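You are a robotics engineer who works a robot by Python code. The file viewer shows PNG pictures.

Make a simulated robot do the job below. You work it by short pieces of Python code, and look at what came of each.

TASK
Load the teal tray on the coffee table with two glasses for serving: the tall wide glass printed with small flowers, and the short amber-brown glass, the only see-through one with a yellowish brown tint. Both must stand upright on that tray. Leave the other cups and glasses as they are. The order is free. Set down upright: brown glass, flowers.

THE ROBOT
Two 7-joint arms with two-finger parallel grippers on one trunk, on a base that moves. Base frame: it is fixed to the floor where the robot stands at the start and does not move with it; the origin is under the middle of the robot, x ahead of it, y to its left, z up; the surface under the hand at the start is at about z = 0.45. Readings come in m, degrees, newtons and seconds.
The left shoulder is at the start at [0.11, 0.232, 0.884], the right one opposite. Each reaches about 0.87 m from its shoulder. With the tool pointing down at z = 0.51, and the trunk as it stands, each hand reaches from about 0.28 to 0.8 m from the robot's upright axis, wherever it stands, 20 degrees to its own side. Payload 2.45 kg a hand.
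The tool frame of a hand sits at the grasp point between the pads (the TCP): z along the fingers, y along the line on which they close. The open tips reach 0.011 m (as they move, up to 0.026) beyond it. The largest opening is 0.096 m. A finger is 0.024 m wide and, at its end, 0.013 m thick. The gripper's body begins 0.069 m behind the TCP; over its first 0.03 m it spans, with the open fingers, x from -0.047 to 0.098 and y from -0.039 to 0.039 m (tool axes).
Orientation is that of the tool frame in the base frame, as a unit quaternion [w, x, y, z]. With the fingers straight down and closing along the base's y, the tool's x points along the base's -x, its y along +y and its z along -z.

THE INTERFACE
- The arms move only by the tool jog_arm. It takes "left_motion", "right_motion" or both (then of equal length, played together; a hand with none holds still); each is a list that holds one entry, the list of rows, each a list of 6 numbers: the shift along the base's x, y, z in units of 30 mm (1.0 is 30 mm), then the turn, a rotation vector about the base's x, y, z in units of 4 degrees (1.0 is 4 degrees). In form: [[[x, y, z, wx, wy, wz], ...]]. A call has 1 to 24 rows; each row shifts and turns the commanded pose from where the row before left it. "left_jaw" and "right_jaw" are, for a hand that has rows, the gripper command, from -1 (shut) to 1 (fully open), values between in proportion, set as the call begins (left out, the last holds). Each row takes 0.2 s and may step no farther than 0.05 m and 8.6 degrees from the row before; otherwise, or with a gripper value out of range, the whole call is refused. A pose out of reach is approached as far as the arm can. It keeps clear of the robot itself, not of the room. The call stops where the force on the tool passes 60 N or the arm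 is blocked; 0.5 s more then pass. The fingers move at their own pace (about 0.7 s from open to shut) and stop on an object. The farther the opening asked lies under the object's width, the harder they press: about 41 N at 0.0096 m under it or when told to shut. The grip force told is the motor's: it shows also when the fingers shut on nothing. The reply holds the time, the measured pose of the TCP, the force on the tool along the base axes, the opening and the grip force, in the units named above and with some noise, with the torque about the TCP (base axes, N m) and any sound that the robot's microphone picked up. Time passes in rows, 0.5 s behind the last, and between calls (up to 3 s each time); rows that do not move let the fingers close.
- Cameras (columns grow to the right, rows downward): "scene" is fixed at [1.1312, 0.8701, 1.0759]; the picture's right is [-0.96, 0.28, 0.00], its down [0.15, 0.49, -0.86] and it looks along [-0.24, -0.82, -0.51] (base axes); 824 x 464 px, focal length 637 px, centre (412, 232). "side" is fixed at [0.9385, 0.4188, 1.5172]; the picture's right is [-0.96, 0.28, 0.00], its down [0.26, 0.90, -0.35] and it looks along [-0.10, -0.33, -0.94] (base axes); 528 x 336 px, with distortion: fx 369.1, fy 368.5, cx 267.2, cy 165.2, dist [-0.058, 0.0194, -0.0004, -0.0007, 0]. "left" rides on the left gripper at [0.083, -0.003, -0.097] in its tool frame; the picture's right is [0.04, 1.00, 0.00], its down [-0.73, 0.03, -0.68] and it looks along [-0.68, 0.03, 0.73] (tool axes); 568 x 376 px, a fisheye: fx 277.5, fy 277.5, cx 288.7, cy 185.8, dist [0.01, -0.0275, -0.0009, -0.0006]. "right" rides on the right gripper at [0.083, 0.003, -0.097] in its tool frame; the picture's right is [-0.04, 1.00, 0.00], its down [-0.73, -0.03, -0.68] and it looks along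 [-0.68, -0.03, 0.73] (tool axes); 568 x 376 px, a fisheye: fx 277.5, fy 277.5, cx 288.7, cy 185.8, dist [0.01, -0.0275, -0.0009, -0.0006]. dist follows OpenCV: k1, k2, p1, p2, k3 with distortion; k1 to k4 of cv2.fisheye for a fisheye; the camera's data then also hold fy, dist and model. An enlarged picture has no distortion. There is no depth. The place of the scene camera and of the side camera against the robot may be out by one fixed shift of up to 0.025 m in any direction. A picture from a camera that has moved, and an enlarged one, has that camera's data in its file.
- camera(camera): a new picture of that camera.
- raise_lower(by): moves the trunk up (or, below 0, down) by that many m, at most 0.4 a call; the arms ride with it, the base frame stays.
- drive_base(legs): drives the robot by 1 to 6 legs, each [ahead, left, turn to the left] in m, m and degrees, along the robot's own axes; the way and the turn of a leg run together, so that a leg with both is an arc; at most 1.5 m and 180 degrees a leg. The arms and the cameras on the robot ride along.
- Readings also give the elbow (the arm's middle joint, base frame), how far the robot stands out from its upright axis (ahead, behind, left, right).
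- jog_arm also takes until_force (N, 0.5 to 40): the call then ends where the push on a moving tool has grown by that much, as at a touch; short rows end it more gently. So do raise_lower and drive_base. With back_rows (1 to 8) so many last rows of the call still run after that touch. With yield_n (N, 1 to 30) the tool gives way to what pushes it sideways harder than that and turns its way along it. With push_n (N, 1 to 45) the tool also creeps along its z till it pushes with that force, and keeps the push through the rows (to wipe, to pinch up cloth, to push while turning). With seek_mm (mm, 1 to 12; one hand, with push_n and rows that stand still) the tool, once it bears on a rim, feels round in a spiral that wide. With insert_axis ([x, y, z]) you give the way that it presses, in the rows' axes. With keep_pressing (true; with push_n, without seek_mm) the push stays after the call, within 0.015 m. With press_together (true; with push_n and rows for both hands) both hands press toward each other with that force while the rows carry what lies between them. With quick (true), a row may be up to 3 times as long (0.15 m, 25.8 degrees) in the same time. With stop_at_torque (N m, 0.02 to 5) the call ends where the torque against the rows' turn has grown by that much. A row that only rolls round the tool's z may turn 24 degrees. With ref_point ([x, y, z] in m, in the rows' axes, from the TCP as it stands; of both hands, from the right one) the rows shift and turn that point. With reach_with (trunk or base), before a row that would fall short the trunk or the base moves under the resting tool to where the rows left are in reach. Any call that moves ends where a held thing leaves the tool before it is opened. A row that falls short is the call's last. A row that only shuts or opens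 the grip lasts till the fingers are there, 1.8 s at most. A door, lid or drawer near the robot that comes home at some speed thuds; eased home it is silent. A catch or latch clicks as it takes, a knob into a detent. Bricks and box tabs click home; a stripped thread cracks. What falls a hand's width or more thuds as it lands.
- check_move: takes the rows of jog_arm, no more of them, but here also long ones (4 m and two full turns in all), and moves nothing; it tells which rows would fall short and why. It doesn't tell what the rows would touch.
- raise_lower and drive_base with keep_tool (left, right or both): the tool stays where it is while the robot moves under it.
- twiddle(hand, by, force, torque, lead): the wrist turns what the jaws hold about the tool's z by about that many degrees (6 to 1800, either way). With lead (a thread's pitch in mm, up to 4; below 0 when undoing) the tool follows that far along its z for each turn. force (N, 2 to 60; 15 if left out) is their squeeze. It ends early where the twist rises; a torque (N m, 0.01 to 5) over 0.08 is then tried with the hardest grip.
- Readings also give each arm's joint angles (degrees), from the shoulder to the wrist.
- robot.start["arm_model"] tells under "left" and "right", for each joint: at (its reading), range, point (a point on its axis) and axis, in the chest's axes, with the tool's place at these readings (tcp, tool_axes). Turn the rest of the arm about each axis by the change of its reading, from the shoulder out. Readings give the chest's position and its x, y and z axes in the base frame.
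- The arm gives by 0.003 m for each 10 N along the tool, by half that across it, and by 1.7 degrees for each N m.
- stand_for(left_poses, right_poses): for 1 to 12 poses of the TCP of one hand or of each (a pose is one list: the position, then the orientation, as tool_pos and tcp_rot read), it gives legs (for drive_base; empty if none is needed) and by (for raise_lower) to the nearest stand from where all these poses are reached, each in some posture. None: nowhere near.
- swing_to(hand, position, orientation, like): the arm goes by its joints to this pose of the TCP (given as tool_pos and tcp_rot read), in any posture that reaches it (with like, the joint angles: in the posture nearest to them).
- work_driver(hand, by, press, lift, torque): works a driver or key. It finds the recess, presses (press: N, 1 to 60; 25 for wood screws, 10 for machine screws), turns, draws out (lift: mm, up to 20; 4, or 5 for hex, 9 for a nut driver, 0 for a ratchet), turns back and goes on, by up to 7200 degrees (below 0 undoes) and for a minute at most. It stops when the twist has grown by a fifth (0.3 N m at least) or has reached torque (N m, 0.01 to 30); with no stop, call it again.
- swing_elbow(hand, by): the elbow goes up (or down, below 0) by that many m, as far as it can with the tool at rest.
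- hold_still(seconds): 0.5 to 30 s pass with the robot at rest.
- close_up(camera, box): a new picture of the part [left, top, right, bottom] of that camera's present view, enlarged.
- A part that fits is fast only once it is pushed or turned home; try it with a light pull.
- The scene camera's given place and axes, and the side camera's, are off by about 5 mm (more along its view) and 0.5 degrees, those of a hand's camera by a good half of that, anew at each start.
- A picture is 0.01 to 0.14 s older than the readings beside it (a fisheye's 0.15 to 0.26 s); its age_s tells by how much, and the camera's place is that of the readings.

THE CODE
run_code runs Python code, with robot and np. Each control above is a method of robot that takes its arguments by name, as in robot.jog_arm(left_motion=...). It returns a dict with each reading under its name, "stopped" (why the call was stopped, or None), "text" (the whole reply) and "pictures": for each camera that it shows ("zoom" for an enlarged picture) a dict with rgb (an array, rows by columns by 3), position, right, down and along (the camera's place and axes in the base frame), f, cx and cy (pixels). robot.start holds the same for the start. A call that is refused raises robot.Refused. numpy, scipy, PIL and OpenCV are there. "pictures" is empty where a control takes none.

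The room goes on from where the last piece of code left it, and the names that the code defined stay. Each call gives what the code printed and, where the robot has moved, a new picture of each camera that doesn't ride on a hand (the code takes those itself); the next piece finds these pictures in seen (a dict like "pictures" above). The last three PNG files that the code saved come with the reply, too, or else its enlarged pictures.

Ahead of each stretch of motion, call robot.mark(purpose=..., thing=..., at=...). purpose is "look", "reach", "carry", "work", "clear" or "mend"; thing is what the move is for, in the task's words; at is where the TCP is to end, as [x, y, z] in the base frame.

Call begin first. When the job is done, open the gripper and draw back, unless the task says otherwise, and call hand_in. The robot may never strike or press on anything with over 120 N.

Request:
begin()

```text
The code runs in /workdir/runs/start0.
t: 0.0
left_tool_pos: [0.5197, 0.183, 0.764]
left_tcp_rot: [-0.001, 0.0, 1.0, 0.0]
left_wrist_force: [0.5, -0.6, 0.0]
left_moment: [0.01, 0.0, 0.01]
left_finger_gap: 0.0959
left_gripper_force: 0.0
left_joint angles: [103.3, 41.1, -57.9, 112.6, 89.8, -115.4, 68.7]
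left_elbow: [0.383, 0.4399, 0.8408]
right_tool_pos: [0.514, -0.1569, 0.6838]
right_tcp_rot: [-0.001, 0.0, 1.0, -0.001]
right_wrist_force: [-0.1, 0.6, 0.1]
right_moment: [-0.01, 0.0, 0.03]
right_finger_gap: 0.0961
right_gripper_force: 0.1
right_joint angles: [88.2, 36.2, -53.8, 114.9, 76.0, -115.5, 68.3]
right_elbow: [0.3789, -0.4153, 0.7627]
trunk travel left (down, up): [-0.059, 0.507]
robot x, y, heading: [0.0004, 0.0013, -0.0]
stands out: [0.569, 0.291, 0.516, 0.493]
chest position: [0.0978, -0.0004, 0.8915]
chest axes: [[0.897, -0.0001, -0.4421], [0.0, 1.0, -0.0002], [0.4421, 0.0001, 0.897]]
at 0 s; pictures: scene, side
```

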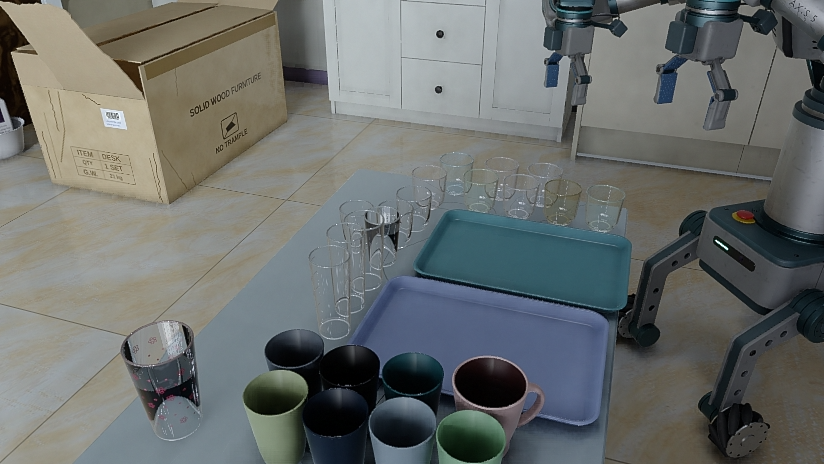

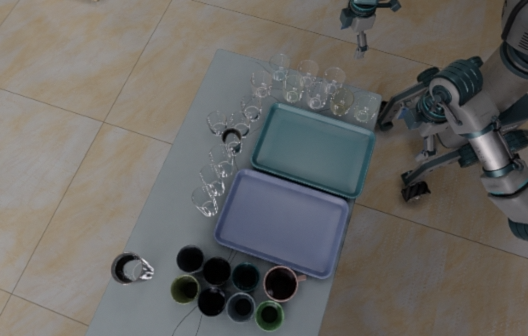

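```python
from PIL import Image
import cv2
print(robot.start.keys())
for k,v in robot.start['pictures'].items():
    print(k,{a:b for a,b in v.items() if a!='rgb'})
print(robot.start['arm_model'])
z1=robot.close_up(camera='scene',box=[400,135,640,255])
z2=robot.close_up(camera='scene',box=[90,305,250,455])
z3=robot.close_up(camera='side',box=[240,40,400,140])
for i,z in enumerate([z1,z2,z3]):
    Image.fromarray(z['pictures']['zoom']['rgb']).save(f'z{i}.png')
    print(z['text'])
```

```text
dict_keys(['stopped', 'text', 't', 'left_tool_pos', 'left_tcp_rot', 'left_wrist_force', 'left_moment', 'left_finger_gap', 'left_gripper_force', 'left_joint angles', 'left_elbow', 'right_tool_pos', 'right_tcp_rot', 'right_wrist_force', 'right_moment', 'right_finger_gap', 'right_gripper_force', 'right_joint angles', 'right_elbow', 'trunk travel left (down, up)', 'robot x, y, heading', 'stands out', 'chest position', 'chest axes', 'pictures', 'arm_model'])
scene {'position': array([1.1312, 0.8701, 1.0759]), 'right': array([-0.9586,  0.2849,  0.    ]), 'down': array([ 0.1458,  0.4905, -0.8591]), 'along': array([-0.2447, -0.8235, -0.5117]), 'f': 637.4, 'cx': 412.0, 'cy': 232.0, 'age_s': 0.027}
right {'position': array([ 0.4327, -0.1555,  0.7806]), 'right': array([ 4.000e-02,  9.992e-01, -2.000e-04]), 'down': array([ 0.7346, -0.0293,  0.6778]), 'along': array([ 0.6773, -0.0272, -0.7351]), 'f': 277.5, 'cx': 288.7, 'cy': 185.8, 'fy': 277.5, 'dist': array([ 0.01  , -0.0275, -0.0009, -0.0006]), 'model': 'fisheye', 'age_s': 0.244}
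left {'position': array([0.437 , 0.1791, 0.8621]), 'right': array([-3.910e-02,  9.992e-01, -4.000e-04]), 'down': array([0.7343, 0.029 , 0.6782]), 'along': array([ 0.6776,  0.0262, -0.7349]), 'f': 277.5, 'cx': 288.7, 'cy': 185.8, 'fy': 277.5, 'dist': array([ 0.01  , -0.0275, -0.0009, -0.0006]), 'model': 'fisheye', 'age_s': 0.255}
side {'position': array([0.9385, 0.4188, 1.5172]), 'right': array([-0.9593,  0.2823,  0.    ]), 'down': array([ 0.2649,  0.9003, -0.3454]), 'along': array([-0.0975, -0.3314, -0.9384]), 'f': 369.1, 'cx': 267.2, 'cy': 165.2, 'fy': 368.5, 'dist': array([-0.058 ,  0.0194, -0.0004, -0.0007,  0.    ]), 'model': 'radial', 'age_s': 0.027}
{'left': {'at': [103.32, 41.08, -57.93, 112.61, 89.76, -115.36, 68.75], 'range': [[-66.0, 170.0], [-23.0, 147.0], [-147.0, 147.0], [2.0, 144.0], [-164.0, 164.0], [-115.0, 115.0], [-172.0, 172.0]], 'point': [[0.0138, 0.1613, -0.0009], [0.0138, 0.2323, -0.0009], [0.0892, 0.2999, 0.0175], [0.2777, 0.4384, 0.0802], [0.3134, 0.364, 0.1464], [0.3354, 0.1825, 0.2604], [0.36, 0.1825, 0.2112]], 'axis': [[0.0001, -1.0, -0.0001], [-0.2369, -0.0002, 0.9715], [-0.7322, -0.6572, -0.1787], [0.5398, -0.4001, -0.7406], [-0.1018, 0.8423, -0.5292], [-0.8334, -0.3627, -0.417], [-0.4473, -0.0006, 0.8944]], 'slides': [False, False, False, False, False, False, False], 'tcp': [0.4278, 0.1826, 0.0757], 'tool_axes': [[-0.8944, -0.0003, -0.4473], [-0.0005, 1.0, 0.0004], [0.4473, 0.0006, -0.8944]]}, 'right': {'at': [88.17, 36.18, -53.83, 114.9, 75.96, -115.46, 68.35], 'range': [[-66.0, 170.0], [-23.0, 147.0], [-147.0, 147.0], [2.0, 144.0], [-164.0, 164.0], [-115.0, 115.0], [-172.0, 172.0]], 'point': [[0.0138, -0.1615, -0.0009], [0.0138, -0.2325, -0.0009], [0.0969, -0.2933, -0.003], [0.3057, -0.4153, 0.0097], [0.345, -0.3381, 0.0705], [0.3678, -0.1573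, 0.1853], [0.3924, -0.1573, 0.1362]], 'axis': [[0.0001, -1.0, -0.0001], [-0.0252, 0.0001, -0.9997], [0.8069, -0.5903, -0.0204], [-0.328, -0.4765, 0.8157], [0.1058, 0.8395, 0.533], [0.8312, -0.3689, 0.416], [0.4474, -0.0006, -0.8943]], 'slides': [False, False, False, False, False, False, False], 'tcp': [0.4602, -0.1574, 0.0006], 'tool_axes': [[-0.8943, -0.0001, -0.4474], [0.0002, 1.0, -0.0006], [0.4474, -0.0006, -0.8943]]}}
3.43 times; it has an f, cx and cy of its own
3.09 times; it has an f, cx and cy of its own
3.26 times; it has an f, cx and cy of its own
at 0 s; pictures: z0.png, z1.png, z2.png
```

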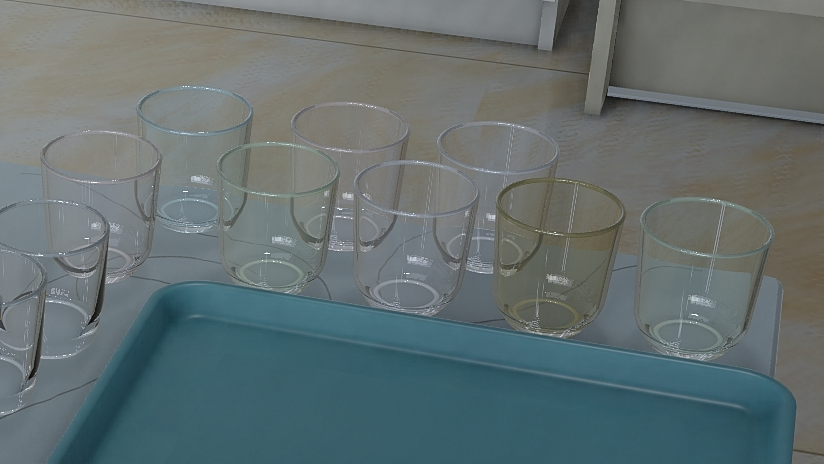

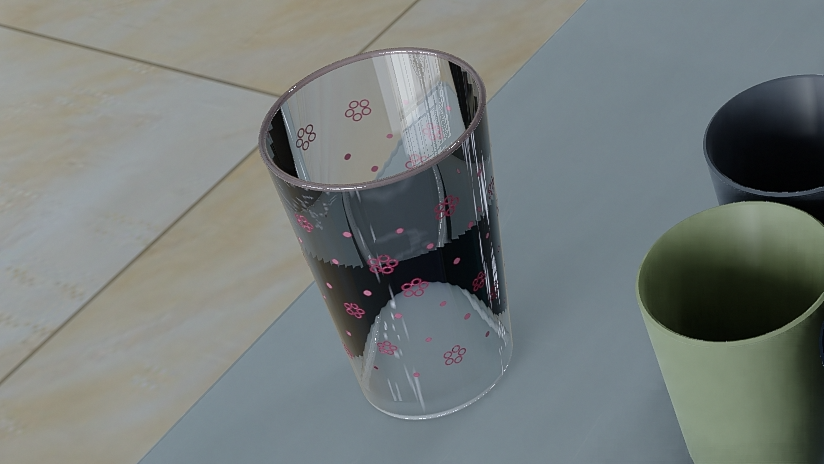

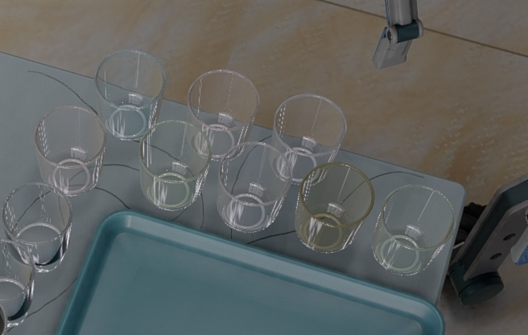

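```python
z4=robot.close_up(camera='scene',box=[270,180,470,350])
Image.fromarray(z4['pictures']['zoom']['rgb']).save('z0.png')
L0=robot.camera(camera='left')['pictures']['left']
R0=robot.camera(camera='right')['pictures']['right']
Image.fromarray(L0['rgb']).resize((1136,752),Image.LANCZOS).save('z1.png')
Image.fromarray(R0['rgb']).resize((1136,752),Image.LANCZOS).save('z2.png')
```

```text
at 0 s; pictures: z0.png, z1.png, z2.png
```

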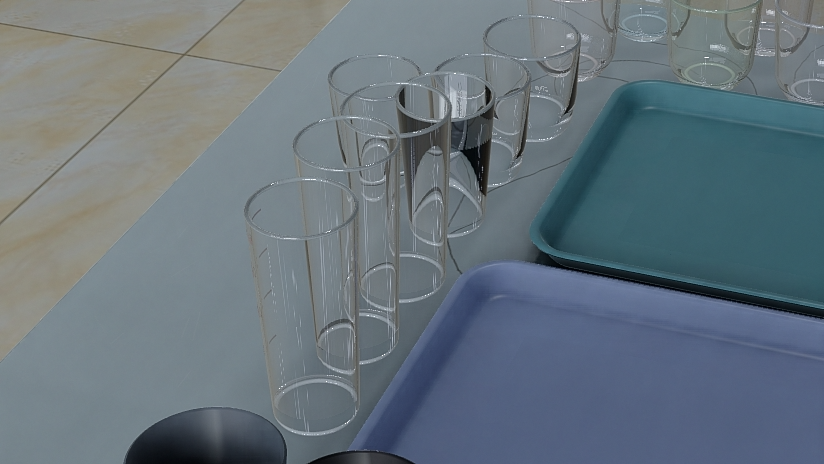

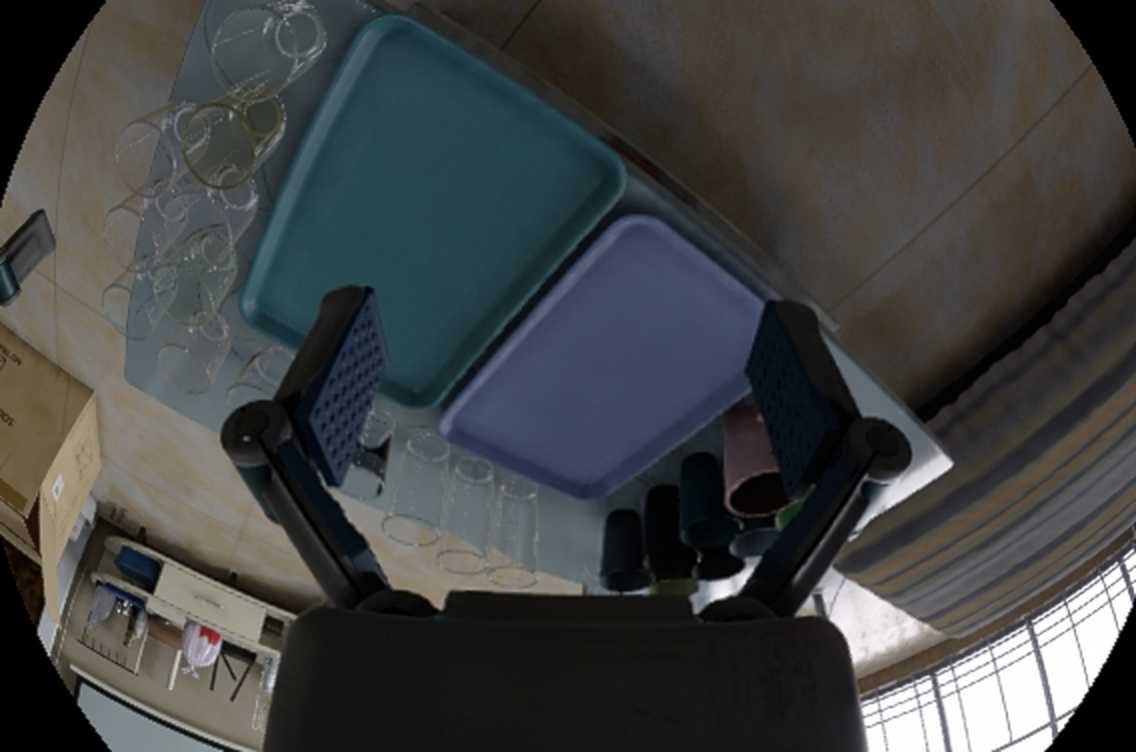

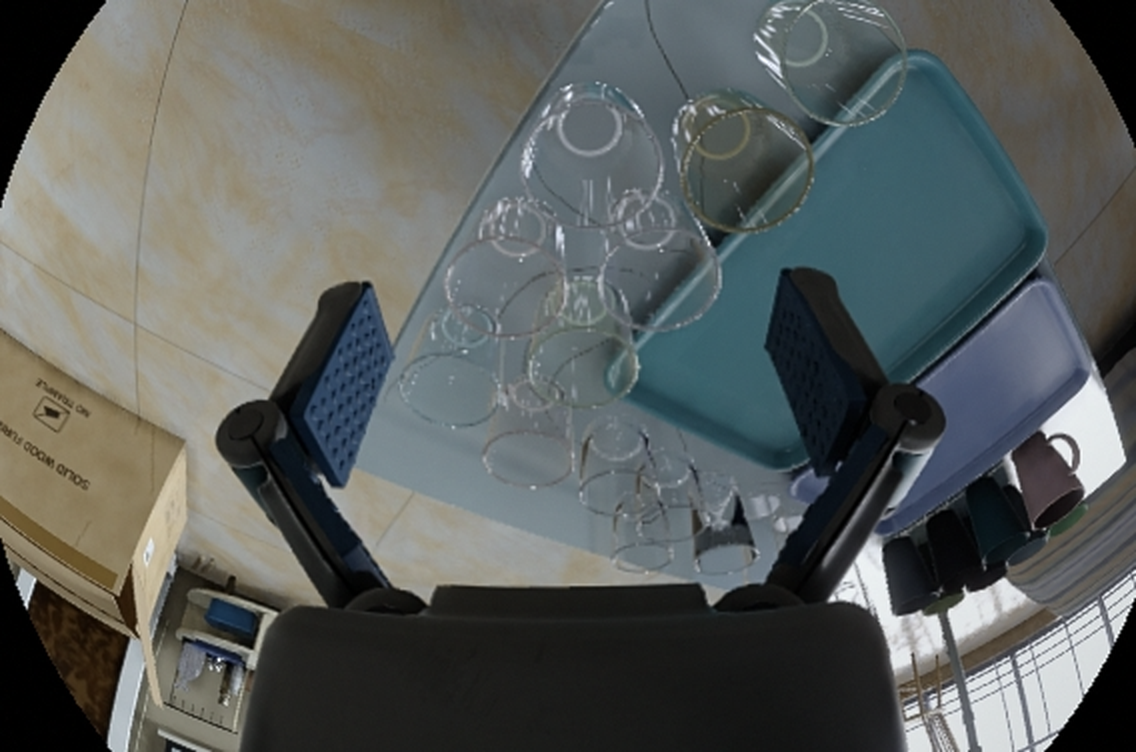

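```python
def ray(c,u,v):
    x=(u-c['cx'])/c['f']; y=(v-c['cy'])/c.get('fy',c['f'])
    if 'dist' in c and c['dist'] is not None:
        K=np.array([[c['f'],0,c['cx']],[0,c.get('fy',c['f']),c['cy']],[0,0,1.]])
        p=np.array([[[u,v]]],float)
        if c['model']=='fisheye': x,y=cv2.fisheye.undistortPoints(p,K,np.array(c['dist'],float))[0,0]
        else: x,y=cv2.undistortPoints(p,K,np.array(c['dist'],float))[0,0]
    d=x*np.array(c['right'])+y*np.array(c['down'])+np.array(c['along'])
    return np.array(c['position']),d/np.linalg.norm(d)
def proj(c,P):
    P=np.atleast_2d(P)-np.array(c['position'])
    X=P@np.array([c['right'],c['down'],c['along']]).T
    K=np.array([[c['f'],0,c['cx']],[0,c.get('fy',c['f']),c['cy']],[0,0,1.]])
    if 'dist' in c and c['dist'] is not None:
        if c['model']=='fisheye':
            return cv2.fisheye.projectPoints(X.reshape(-1,1,3),np.zeros(3),np.zeros(3),K,np.array(c['dist'],float))[0].reshape(-1,2)
        return cv2.projectPoints(X.reshape(-1,1,3),np.zeros(3),np.zeros(3),K,np.array(c['dist'],float))[0].reshape(-1,2)
    return np.c_[K[0,0]*X[:,0]/X[:,2]+K[0,2],K[1,1]*X[:,1]/X[:,2]+K[1,2]]
def onz(c,u,v,z):
    o,d=ray(c,u,v); return o+d*(z-o[2])/d[2]
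def tri(obs):
    A=np.zeros((3,3));b=np.zeros(3)
    for c,u,v in obs:
        o,d=ray(c,u,v);M=np.eye(3)-np.outer(d,d);A+=M;b+=M@o
    P=np.linalg.solve(A,b)
    return P,[np.linalg.norm(np.cross(P-ray(c,u,v)[0],ray(c,u,v)[1])) for c,u,v in obs]
np.set_printoptions(precision=4,suppress=True)
def zoom(cam,box): return robot.close_up(camera=cam,box=box)['pictures']['zoom']
def save(c,name,s=1,gain=1.0):
    im=Image.fromarray(np.clip(c['rgb']*gain,0,255).astype(np.uint8))
    if s!=1: im=im.resize((int(im.width*s),int(im.height*s)),Image.LANCZOS)
    im.save(name)
ZR=zoom('right',[250,0,470,170]); ZL=zoom('left',[40,0,190,130]); ZS=zoom('side',[95,235,175,295])
for c in (ZR,ZL,ZS): print({a:(b if a!='rgb' else b.shape) for a,b in c.items()})
save(ZR,'z0.png',2,1.4);save(ZL,'z1.png',2,1.6);save(ZS,'z2.png',2,1.3)
```

```text
{'position': array([ 0.4327, -0.1555,  0.7806]), 'right': array([ 0.04  ,  0.9992, -0.0002]), 'down': array([ 0.7346, -0.0293,  0.6778]), 'along': array([ 0.6773, -0.0272, -0.7351]), 'f': 497.7, 'cx': 82.7, 'cy': 546.7, 'age_s': 0.244, 'rgb': (568, 568, 3)}
{'position': array([0.437 , 0.1791, 0.8621]), 'right': array([-0.0391,  0.9992, -0.0004]), 'down': array([0.7343, 0.029 , 0.6782]), 'along': array([ 0.6776,  0.0262, -0.7349]), 'f': 294.1, 'cx': 630.4, 'cy': 630.4, 'age_s': 0.255, 'rgb': (568, 568, 3)}
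{'position': array([0.9385, 0.4188, 1.5172]), 'right': array([-0.9593,  0.2823,  0.    ]), 'down': array([ 0.2649,  0.9003, -0.3454]), 'along': array([-0.0975, -0.3314, -0.9384]), 'f': 1992.1, 'cx': 986.7, 'cy': -379.8, 'age_s': 0.027, 'rgb': (335, 528, 3)}
at 0 s; pictures: z0.png, z1.png, z2.png
```

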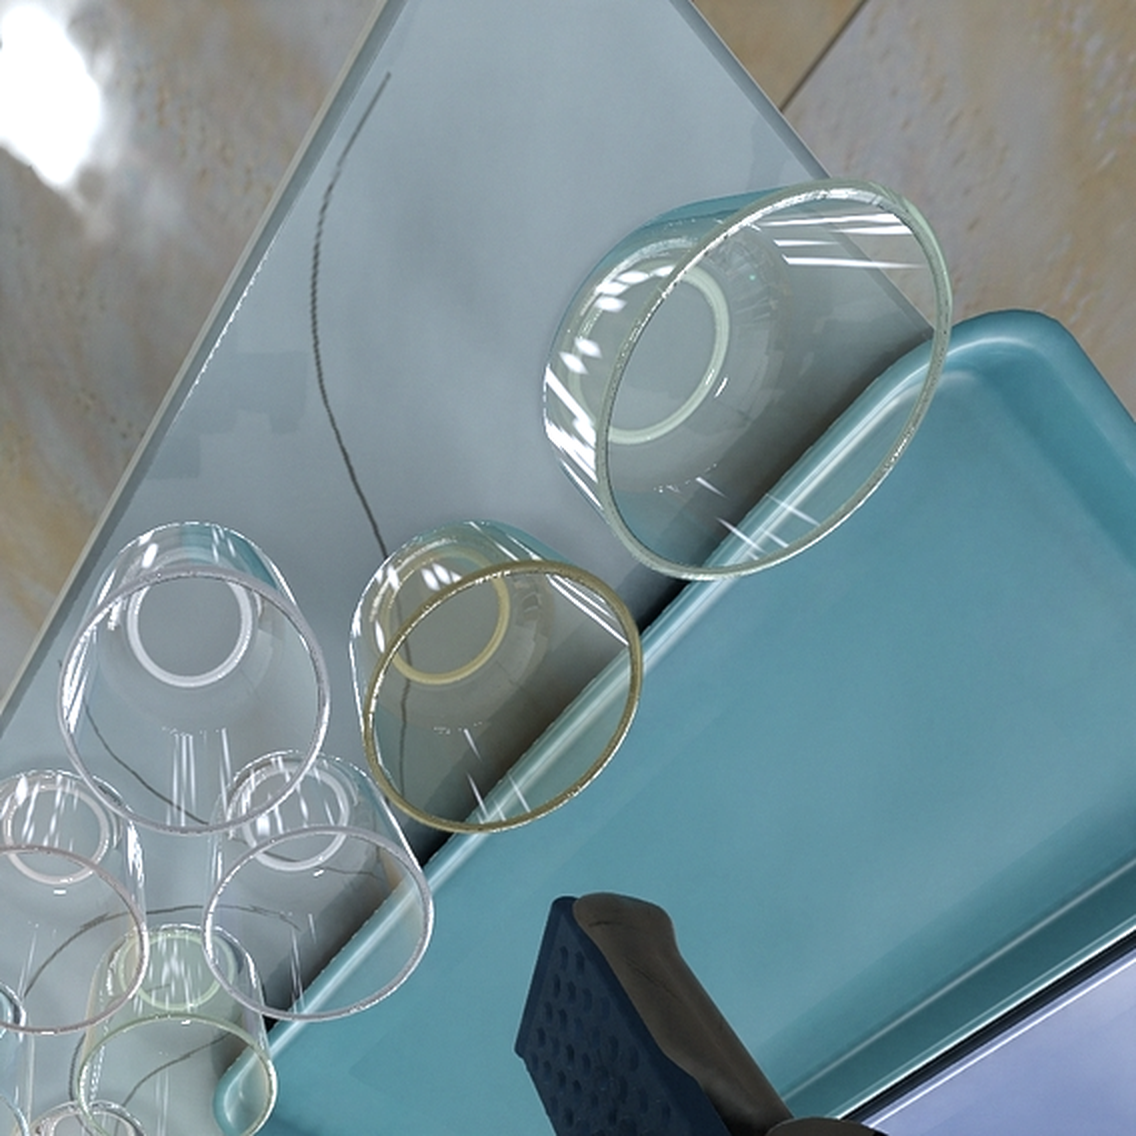

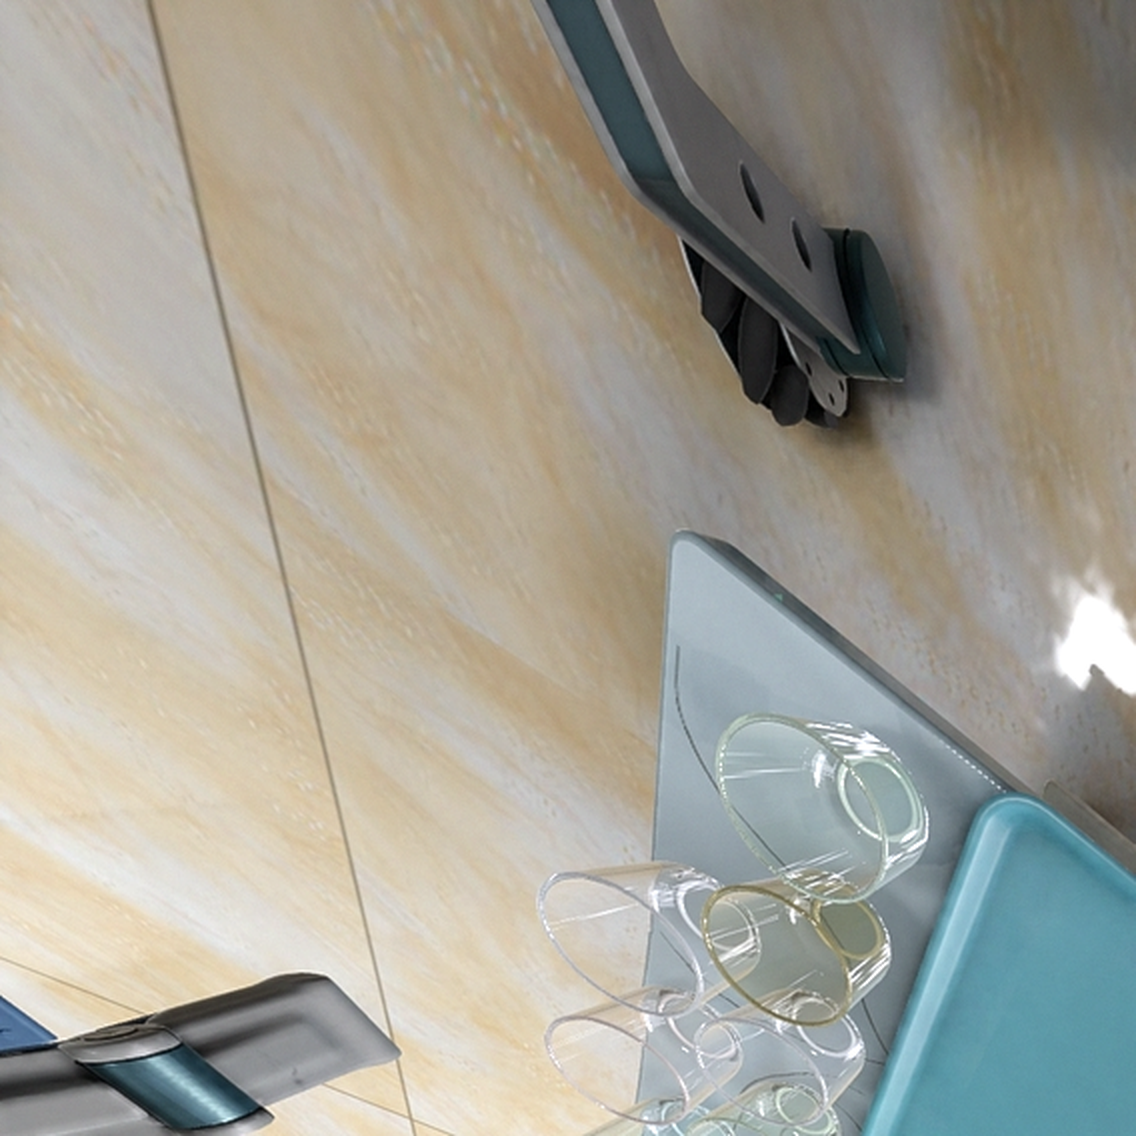

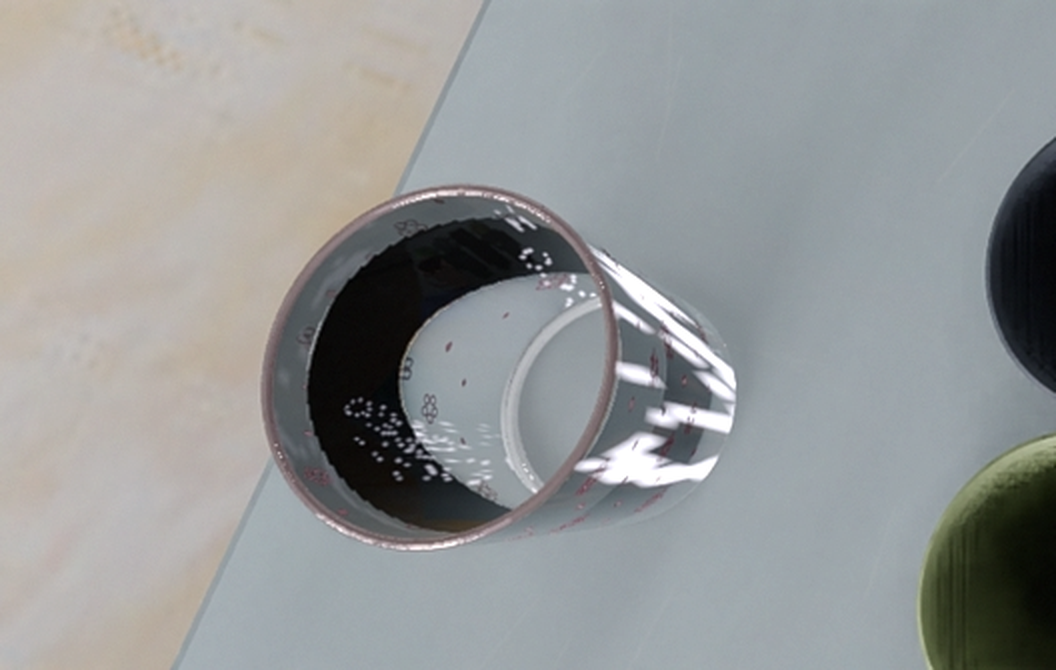

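```python
from scipy.optimize import least_squares
Z1=z1['pictures']['zoom'];Z2=z2['pictures']['zoom'];Z3=z3['pictures']['zoom']
def fitcirc(obs,x0,fixz=None):
    def res(p):
        z=p[2] if fixz is None else fixz
        r=[]
        for c,pts in obs:
            for u,v in pts:
                P=onz(c,u,v,z); r.append(np.hypot(P[0]-p[0],P[1]-p[1])-p[3])
        if fixz is not None: r.append(p[2]-fixz)
        return np.array(r)
    s=least_squares(res,x0); return s.x,np.std(s.fun)
h=lambda L:[((u+.5)/2-.5,(v+.5)/2-.5) for u,v in L]
aR=h([(535,560),(600,580),(640,640),(644,670),(625,740),(560,810),(475,834),(400,810),(364,745),(372,670),(420,605),(470,572)])
aL=h([(745,884),(703,925),(715,970),(760,1012),(810,1026),(850,990),(840,945),(795,897)])
aS=[(497,203),(626,211),(560,178),(562,236)]
aD=[(298,193),(374,195),(335,162),(336,226)]
print('amber RL',fitcirc([(ZR,aR),(ZL,aL)],[.5,-.1,.53,.04]))
print('amber S D',fitcirc([(Z1,aS),(Z3,aD)],[.5,-.1,.53,.04]))
print('amber all',fitcirc([(ZR,aR),(ZL,aL),(Z1,aS),(Z3,aD)],[.5,-.1,.53,.04]))
gR=h([(850,179),(920,210),(953,300),(925,430),(840,530),(715,581),(630,550),(596,460),(625,340),(720,225)])
gL=h([(760,713),(717,760),(735,830),(790,885),(845,905),(888,860),(865,780),(810,727)])
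print('green RL',fitcirc([(ZR,gR),(ZL,gL)],[.45,-.05,.53,.04]))
pR=h([(200,563),(290,598),(330,690),(290,790),(190,836),(90,790),(56,700),(100,602)])
pL=h([(575,870),(538,905),(560,965),(620,1008),(670,1017),(705,980),(680,920),(630,882)])
print('lav RL',fitcirc([(ZR,pR),(ZL,pL)],[.5,-.15,.53,.04]))
qR=h([(335,826),(405,850),(435,915),(400,990),(310,1023),(230,995),(203,935),(240,860)])
print('lav2 R',fitcirc([(ZR,qR)],[.55,-.1,.53,.04],0.54))
# base rings
bR=h([(455,556),(510,605),(490,660),(435,685),(382,635),(400,582)])
bL=h([(850,958),(880,935),(860,903),(822,910),(822,938)])
print('amber base',fitcirc([(ZR,bR),(ZL,bL)],[.5,-.1,.45,.02]))
# flower
fS=[(259,145),(487,95),(410,47),(335,191),(300,81),(430,165),(280,178),(465,58)]
fD=h([(262,390),(620,345),(465,184),(415,551),(320,248),(570,230),(560,485),(305,505)])
print('flower rim',fitcirc([(Z2,fS),(ZS,fD)],[1.2,.2,.58,.045]))
fb=[(365,390),(385,412),(420,420),(470,405),(505,372),(513,345)]
print('flower base',fitcirc([(Z2,fb)],[1.2,.2,.45,.035],0.45))
```

```text
amber RL (array([ 0.5389, -0.0735,  0.5242,  0.0357]), np.float64(0.0015640218563526993))
amber S D (array([ 0.5536, -0.0746,  0.5356,  0.035 ]), np.float64(0.0006642682323223344))
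amber all (array([ 0.5405, -0.0756,  0.5276,  0.0359]), np.float64(0.005327735797710975))
green RL (array([ 0.4756, -0.0288,  0.5253,  0.0352]), np.float64(0.0017964944702524642))
lav RL (array([ 0.5374, -0.1528,  0.5229,  0.0366]), np.float64(0.002508940764246143))
lav2 R (array([ 0.5934, -0.1182,  0.54  ,  0.0331]), np.float64(0.00018156538652996655))
amber base (array([ 0.5405, -0.0731,  0.4533,  0.019 ]), np.float64(0.0020955090472145987))
flower rim (array([1.2475, 0.2535, 0.5979, 0.0396]), np.float64(0.0010930696673423514))
flower base (array([1.2531, 0.2337, 0.45  , 0.0293]), np.float64(0.00022311566883449587))
at 0 s; pictures: none, as the robot has not moved
```

```python
A=zoom('side',[300,40,528,240]);B=zoom('scene',[560,170,824,464]);C=zoom('left',[200,20,500,280])
save(A,'z0.png',2,1.5);save(B,'z1.png',1.5,1.3);save(C,'z2.png',2,1.6)
for c in (A,B,C): print({a:(b if a!='rgb' else b.shape) for a,b in c.items()})
```

```text
{'position': array([0.9385, 0.4188, 1.5172]), 'right': array([-0.9593,  0.2823,  0.    ]), 'down': array([ 0.2649,  0.9003, -0.3454]), 'along': array([-0.0975, -0.3314, -0.9384]), 'f': 598.7, 'cx': 72.6, 'cy': 209.5, 'age_s': 0.027, 'rgb': (335, 528, 3)}
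{'position': array([1.1312, 0.8701, 1.0759]), 'right': array([-0.9586,  0.2849,  0.    ]), 'down': array([ 0.1458,  0.4905, -0.8591]), 'along': array([-0.2447, -0.8235, -0.5117]), 'f': 1006.0, 'cx': 173.8, 'cy': 97.9, 'age_s': 0.027, 'rgb': (464, 824, 3)}
{'position': array([0.437 , 0.1791, 0.8621]), 'right': array([-0.0391,  0.9992, -0.0004]), 'down': array([0.7343, 0.029 , 0.6782]), 'along': array([ 0.6776,  0.0262, -0.7349]), 'f': 362.7, 'cx': 137.6, 'cy': 370.3, 'age_s': 0.255, 'rgb': (568, 568, 3)}
at 0 s; pictures: z0.png, z1.png, z2.png
```

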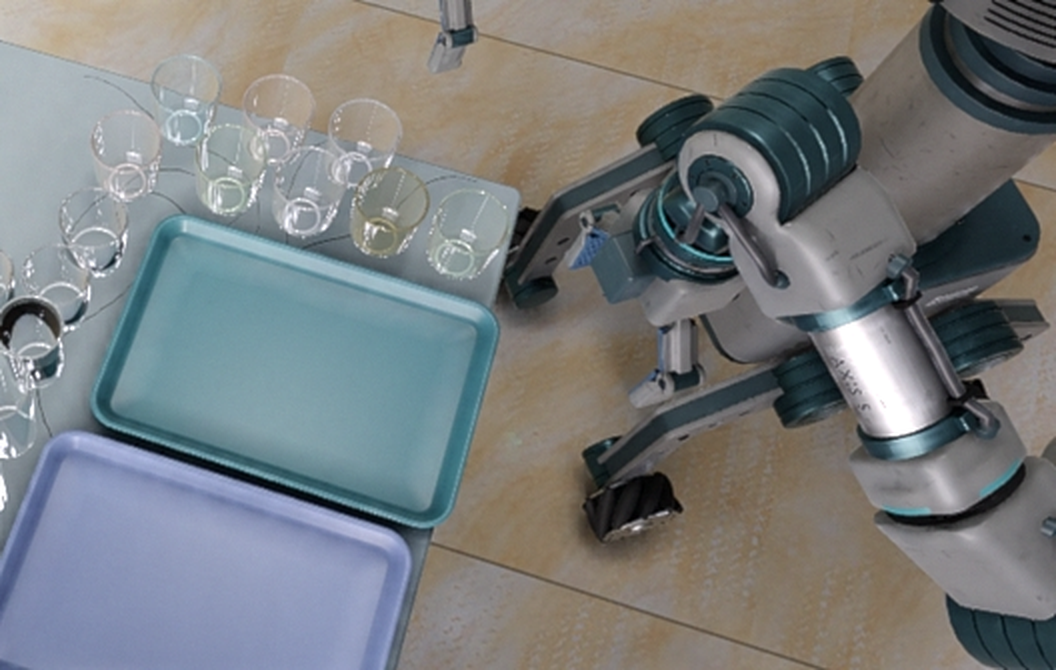

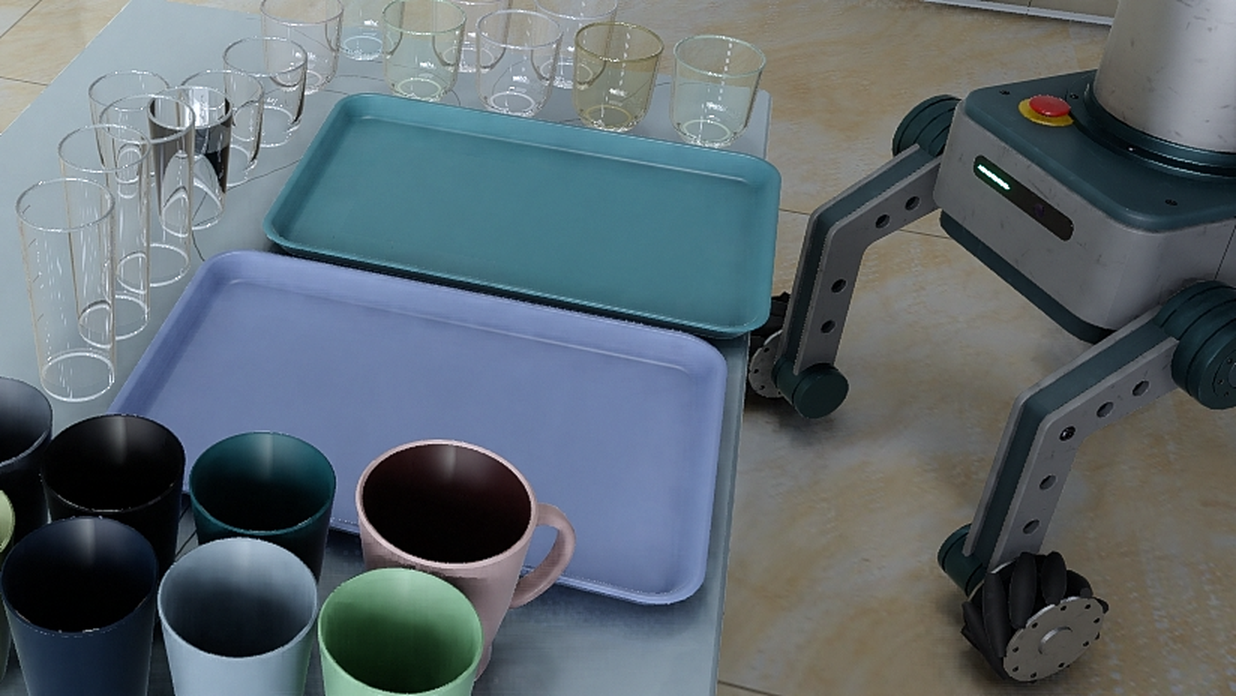

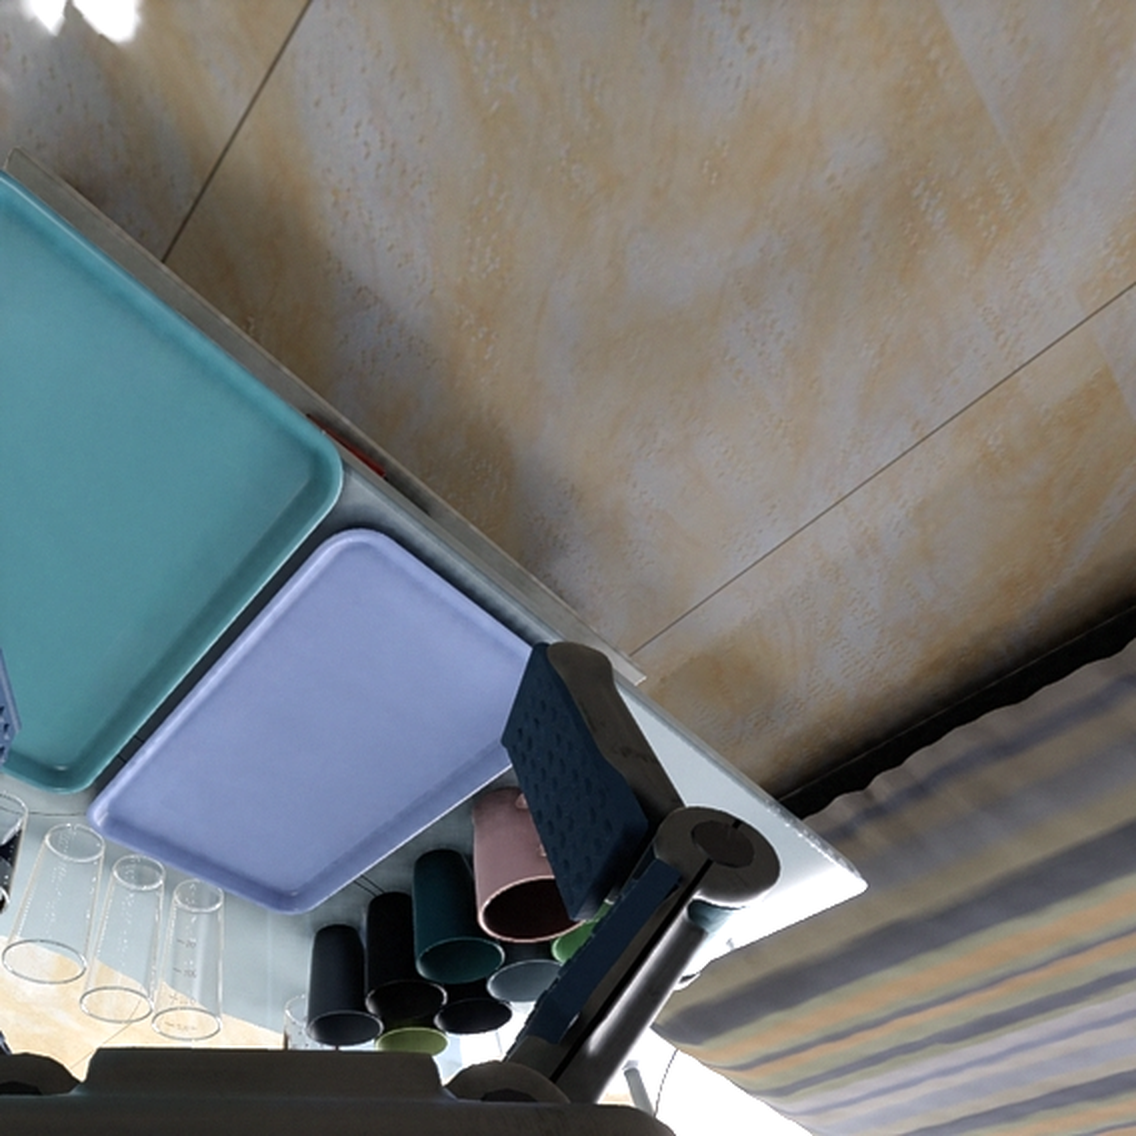

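```python
SH=np.array([-0.0147,0.001,-0.0114])
def sh(c):
    d=dict(c); d['position']=np.array(c['position'])+SH; return d
S0=robot.start['pictures']['scene'];D0=robot.start['pictures']['side']
print('table corner near-right',onz(ZL,680/2,531/2,.45),onz(sh(A),519/2,190/2,.45),onz(sh(B),772/1.5,92/1.5,.45), tri([(ZL,340,265.5),(sh(A),259.5,95),(sh(B),772/1.5,92/1.5)]))
print('near-left',onz(C,867/2,887/2,.45))
print('far-right',onz(sh(D0),218,49,.45),onz(sh(S0),357,171,.45),onz(L0,63,190,.45))
print('far edge',onz(sh(D0),85,335,.45),'near edge',onz(sh(D0),319,335,.45))
print('lower shelf',onz(C,15/2,150/2,.1),onz(C,645/2,680/2,.1),onz(C,15/2,150/2,.2),onz(C,645/2,680/2,.2))
print('curtain/wall floor',onz(C,780/2,800/2,0),onz(C,1135/2,603/2,0),onz(L0,1135/2,235/2,0))
print('wheel FL',tri([(sh(A),655/2,530/2),(sh(B),1057/1.5,640/1.5)]))
print('leg knee FL',tri([(sh(A),660/2,408/2),(sh(B),1030/1.5,398/1.5)]))
for u,v in [(165,213),(503,312),(440,533),(87,417)]: print('tray',onz(sh(A),u/2,v/2,.47))
for n,(u,v) in dict(m1=(190,259),m2=(216,271),m3=(246,277),pink=(281,284),g1=(185,290),m4=(211,301),m5=(240,307),g2=(270,316)).items(): print(n,onz(sh(D0),u,v,.56))
print(tri([(sh(D0),281,284),(sh(S0),490,382)]),tri([(sh(D0),185,290),(sh(S0),275,392)]),tri([(sh(D0),200,197),(sh(S0),329,256)]))
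from scipy.spatial.transform import Rotation as Ro
def Rq(q): return Ro.from_quat([q[1],q[2],q[3],q[0]])
def qR(R):
    q=R.as_quat(); return [float(q[3]),float(q[0]),float(q[1]),float(q[2])]
RD=Rq([0,0,1,0])
def ori(yaw,tilt=0):  # tilt>0: fingers lean forward (away along yaw)
    return Ro.from_euler('z',yaw,degrees=True)*Ro.from_euler('y',-tilt,degrees=True)*RD
for hand in ('left','right'):
  for yaw,tilt in [(-34,0),(0,0),(-34,20),(-20,30),(-20,45)]:
    r=robot.stand_for(**{hand+'_poses':[[1.233,0.254,0.56]+qR(ori(yaw,tilt)),[1.233,0.254,0.72]+qR(ori(yaw,tilt))]})
    print(hand,yaw,tilt,r['text'])
```

```text
table corner near-right [ 0.386  -0.0815  0.45  ] [ 0.382 -0.083  0.45 ] [ 0.3814 -0.0815  0.45  ] (array([ 0.3846, -0.08  ,  0.4526]), [np.float64(0.001786619477126845), np.float64(0.001810422240705217), np.float64(0.0018602179274809316)])
near-left [0.9838 0.7626 0.45  ]
far-right [ 0.8563 -0.4144  0.45  ] [ 0.8648 -0.4095  0.45  ] [ 0.8565 -0.4156  0.45  ]
far edge [1.4144 0.3727 0.45  ] near edge [0.8178 0.544  0.45  ]
lower shelf [ 0.4925 -0.0316  0.1   ] [1.011  0.6923 0.1   ] [ 0.4852 -0.004   0.2   ] [0.9357 0.6249 0.2   ]
curtain/wall floor [1.3383 1.0974 0.    ] [0.9279 1.3814 0.    ] [0.6862 1.6542 0.    ]
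wheel FL (array([0.215 , 0.2242, 0.0593]), [np.float64(0.00961541470404408), np.float64(0.009615414704044077)])
leg knee FL (array([0.2338, 0.127 , 0.2484]), [np.float64(0.0012309501652732321), np.float64(0.0012309501652731382)])
tray [ 0.7365 -0.1477  0.47  ]
tray [0.4583 0.046  0.47  ]
tray [0.5949 0.2319 0.47  ]
tray [0.8671 0.037  0.47  ]
m1 [1.0824 0.2723 0.56  ]
m2 [1.0266 0.3189 0.56  ]
m3 [0.9588 0.3537 0.56  ]
pink [0.8808 0.394  0.56  ]
g1 [1.1105 0.3419 0.56  ]
m4 [1.0553 0.3844 0.56  ]
m5 [0.9913 0.4173 0.56  ]
g2 [0.9278 0.4573 0.56  ]
(array([0.8822, 0.3933, 0.5572]), [np.float64(0.0015835003644222158), np.float64(0.0015835003644225079)]) (array([1.1131, 0.3412, 0.5576]), [np.float64(0.0020919347249953625), np.float64(0.002091934724995256)]) (array([1.0175, 0.1308, 0.5868]), [np.float64(0.0016171751683061422), np.float64(0.0016171751683061385)])
left -34 0 legs: [[0.45, 0.225, 0.0], [0.0, 0.0, -60.0]]
by: 0.0
left 0 0 legs: [[0.45, 0.225, 0.0], [0.0, 0.0, -60.0]]
by: 0.0
left -34 20 legs: [[0.45, 0.225, 0.0], [0.0, 0.0, -60.0]]
by: 0.0
left -20 30 legs: [[0.45, 0.225, 0.0], [0.0, 0.0, -60.0]]
by: 0.0
left -20 45 legs: [[0.525, 0.3, 0.0]]
by: 0.0
right -34 0 legs: [[0.525, 0.525, 0.0], [0.0, 0.0, 60.0]]
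by: 0.0
right 0 0 legs: [[0.525, 0.525, 0.0], [0.0, 0.0, 60.0]]
by: 0.0
right -34 20 legs: [[0.525, 0.3, 0.0], [0.0, 0.0, 15.0]]
by: 0.0
right -20 30 legs: [[0.525, 0.3, 0.0], [0.0, 0.0, 15.0]]
by: 0.0
right -20 45 legs: [[0.525, 0.3, 0.0], [0.0, 0.0, 15.0]]
by: 0.0
at 0 s; pictures: scene, side
```

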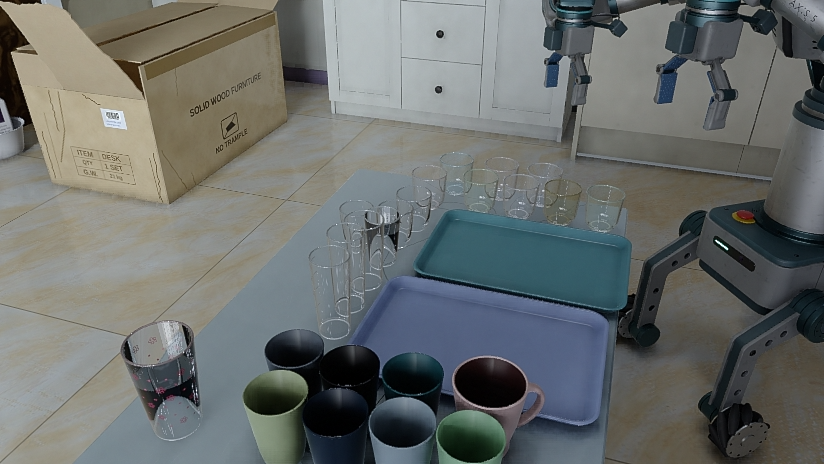

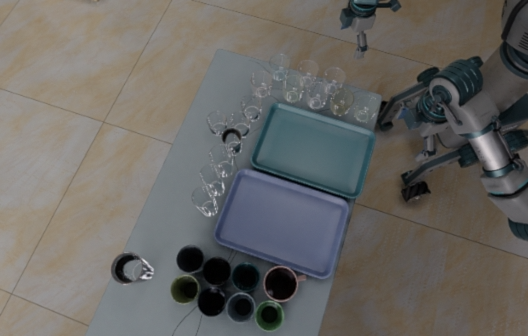

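```python
st=robot.start
def tool(r,hand): return np.array(r[hand+'_tool_pos']),Rq(r[hand+'_tcp_rot'])
p,R=tool(st,'right')
for ys,pts in [(-.048,[(368,285),(394,350),(343,487),(297,418)]),(.048,[(785,270),(765,343),(820,477),(866,408)])]:
    for u,v in pts:
        o,d=ray(R0,u/2,v/2); o=R.inv().apply(o-p); d=R.inv().apply(d)
        print(o+d*(ys-o[1])/d[1])
nv=np.array([np.cos(np.radians(-35)),np.sin(np.radians(-35)),0]);ev=np.array([-nv[1],nv[0],0])
def NE(n,e,z): return n*nv+e*ev+np.array([0,0,z])
def rows_of(poses):
    out=[]
    for (p0,R0_),(p1,R1) in zip(poses[:-1],poses[1:]):
        out.append([float(x) for x in np.r_[(np.array(p1)-np.array(p0))/.03,np.degrees((R1*R0_.inv()).as_rotvec())/4]])
    return out
am=np.array([0.539,-0.074,0])
Z=lambda z:np.array([0,0,z])
ps=[tool(st,'right'),(am+Z(.58),ori(-60)),(am+Z(.508),ori(-60)),(am+Z(.6),ori(-60)),(NE(.58,.40,.6),ori(-45)),(NE(.58,.40,.51),ori(-45)),(NE(.58,.40,.62),ori(-45)),(np.array([.38,-.36,.70]),ori(-30))]
print(robot.check_move(right_motion=[rows_of(ps)])['text'])
# left arm, in robot frame of the planned stand n=.04,e=.60
for tilt in (10,15,20):
    fl=np.array([.864-.04,.915-.6,0]); pl=np.array([.465-.04,.43-.6,0])
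    ps=[tool(st,'left'),(fl+Z(.66)-[.02,0,0],ori(5,tilt)),(fl+Z(.565),ori(5,tilt)),(fl+Z(.74),ori(5,tilt))]
    print(tilt,robot.check_move(left_motion=[rows_of(ps)])['text'])
    for yaw in (-20,-45):
        ps2=ps+[(pl+Z(.72),ori(yaw,tilt)),(pl+Z(.57),ori(yaw,tilt))]
        pr=[tool(st,'right')]+[(np.array([.36,-.40,.70]),ori(-30))]*5
        print('   ',yaw,robot.check_move(left_motion=[rows_of(ps2)],right_motion=[rows_of(pr)])['text'])
```

```text
[ 0.018  -0.048   0.0026]
[-0.0037 -0.048   0.0055]
[-0.0016 -0.048  -0.038 ]
[ 0.0203 -0.048  -0.0398]
[0.0129 0.048  0.0108]
[-0.012   0.048   0.0134]
[-0.0086  0.048  -0.0336]
[ 0.0167  0.048  -0.0379]
every row is in reach
10 left hand would fall short: row 2, 3 (row 2: the arm is stretched; short by 0.096 m and 0.0 degrees; no clear posture reaches the last pose from here; it does with the base 0.1 m ahead and 0.0 to the left; it does with the tool turned by [3.0, -30.0, 0.0] degrees about the base axes; with reach_with the robot looks for a place from which the rows are in reach)
    -20 left hand would fall short: row 2, 3 (row 2: the arm is stretched; short by 0.096 m and 0.0 degrees; the last pose is in reach with the trunk moved by -0.05 m; with reach_with the robot looks for a place from which the rows are in reach)
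    -45 left hand would fall short: row 2, 3 (row 2: the arm is stretched; short by 0.096 m and 0.0 degrees; the last pose is in reach with the trunk moved by 0.05 m; with reach_with the robot looks for a place from which the rows are in reach)
15 left hand would fall short: row 2, 3 (row 2: the arm is stretched; short by 0.028 m and 0.0 degrees; the last pose is in reach with the trunk moved by -0.05 m; with reach_with the robot looks for a place from which the rows are in reach)
    -20 left hand would fall short: row 2, 3 (row 2: the arm is stretched; short by 0.028 m and 0.0 degrees; the last pose is in reach with the trunk moved by -0.05 m; with reach_with the robot looks for a place from which the rows are in reach)
    -45 left hand would fall short: row 2, 3 (row 2: the arm is stretched; short by 0.028 m and 0.0 degrees; the last pose is in reach with the trunk moved by -0.05 m; with reach_with the robot looks for a place from which the rows are in reach)
20 every row is in reach
    -20 every row is in reach
    -45 every row is in reach
at 0 s; pictures: scene, side
```

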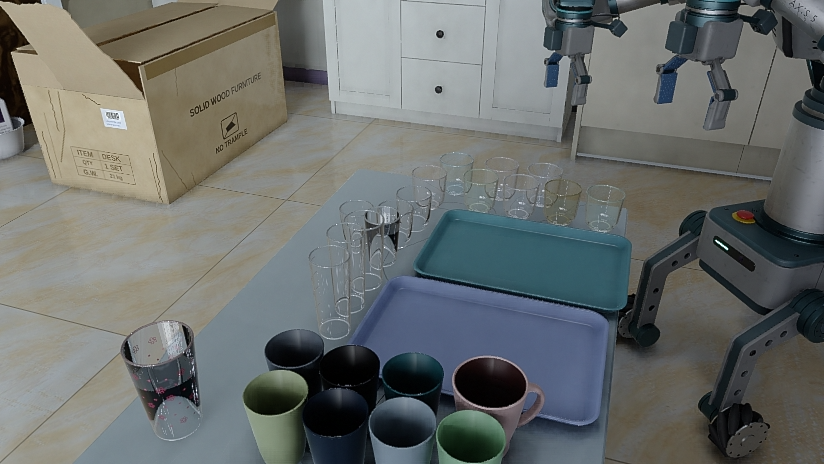

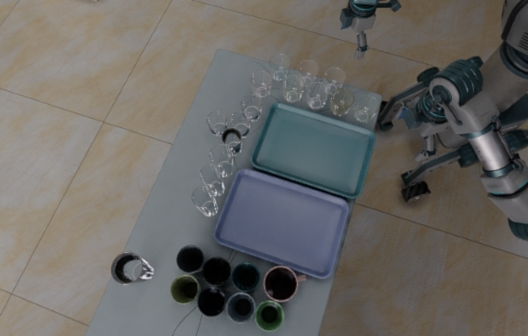

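```python
from scipy.spatial.transform import Slerp
def ease(t): return 0.5-0.5*np.cos(np.pi*t)
def path(pts,Ra,Rb,N,blend=0.04,rot_span=(0,1)):
    pts=[np.array(p,float) for p in pts]
    dense=[pts[0]]
    for i in range(1,len(pts)-1):
        a,b,c=pts[i-1],pts[i],pts[i+1]
        bl=blend[i-1] if hasattr(blend,'__len__') else blend
        la=np.linalg.norm(a-b);lc=np.linalg.norm(c-b)
        A_=b+(a-b)/la*min(bl,la*(1 if i==1 else .5));C_=b+(c-b)/lc*min(bl,lc*(1 if i==len(pts)-2 else .5))
        for t in np.linspace(0,1,15): dense.append((1-t)**2*A_+2*t*(1-t)*b+t*t*C_)
    dense.append(pts[-1]);dense=np.array(dense)
    s=np.r_[0,np.cumsum(np.linalg.norm(np.diff(dense,axis=0),axis=1)+1e-9)];s/=s[-1]
    sl=Slerp([0,1],Ro.concatenate([Ra,Rb]))
    out=[]
    for t in np.linspace(0,1,N+1):
        u=0.7*ease(t)+0.3*t
        w=np.clip((u-rot_span[0])/(rot_span[1]-rot_span[0]),0,1)
        out.append((np.array([np.interp(u,s,dense[:,k]) for k in range(3)]),sl(w)))
    rows=rows_of(out); a=np.array(rows)
    assert np.linalg.norm(a[:,:3],axis=1).max()*.03<.05 and np.linalg.norm(a[:,3:],axis=1).max()*4<8.6,(np.linalg.norm(a[:,:3],axis=1).max()*.03,np.linalg.norm(a[:,3:],axis=1).max()*4)
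    return rows
p,R=tool(st,'right')
robot.mark(purpose='reach',thing='short amber-brown glass',at=[0.540,-0.073,0.508])
r=robot.jog_arm(right_motion=[path([p,[0.540,-0.073,0.62],[0.540,-0.073,0.57]],R,ori(-60),12,blend=.05)],right_jaw=1)
print(r['text'])
R1=robot.camera(camera='right')['pictures']['right']
save(R1,'z0.png',2,1.4)
ZR1=zoom('right',[170,40,410,260]);save(ZR1,'z1.png',2,1.4)
```

```text
t: 3.4
left_tool_pos: [0.5195, 0.1833, 0.7638]
left_tcp_rot: [-0.001, 0.0, 1.0, 0.0]
left_wrist_force: [0.2, 0.1, -0.3]
left_moment: [-0.02, 0.0, -0.02]
left_finger_gap: 0.0959
left_gripper_force: 0.1
left_joint angles: [103.3, 41.1, -57.9, 112.6, 89.8, -115.4, 68.8]
left_elbow: [0.383, 0.4399, 0.8408]
right_tool_pos: [0.5397, -0.0733, 0.5716]
right_tcp_rot: [0.001, 0.5, 0.866, -0.001]
right_wrist_force: [0.6, 0.3, -0.3]
right_moment: [0.03, -0.03, -0.01]
right_finger_gap: 0.0961
right_gripper_force: 0.1
right_joint angles: [91.1, 26.9, -75.6, 101.5, 68.5, -96.7, 130.5]
right_elbow: [0.4037, -0.3593, 0.7557]
right joints allow a turn about the tool's z of: [50.0, -300.0]
trunk travel left (down, up): [-0.059, 0.507]
robot x, y, heading: [0.0004, 0.0013, -0.0]
stands out: [0.603, 0.291, 0.516, 0.43]
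chest position: [0.0979, 0.0001, 0.8915]
chest axes: [[0.8969, -0.0003, -0.4422], [0.0, 1.0, -0.0006], [0.4422, 0.0006, 0.8969]]
at 3 s; pictures: scene, side, z0.png, z1.png
```

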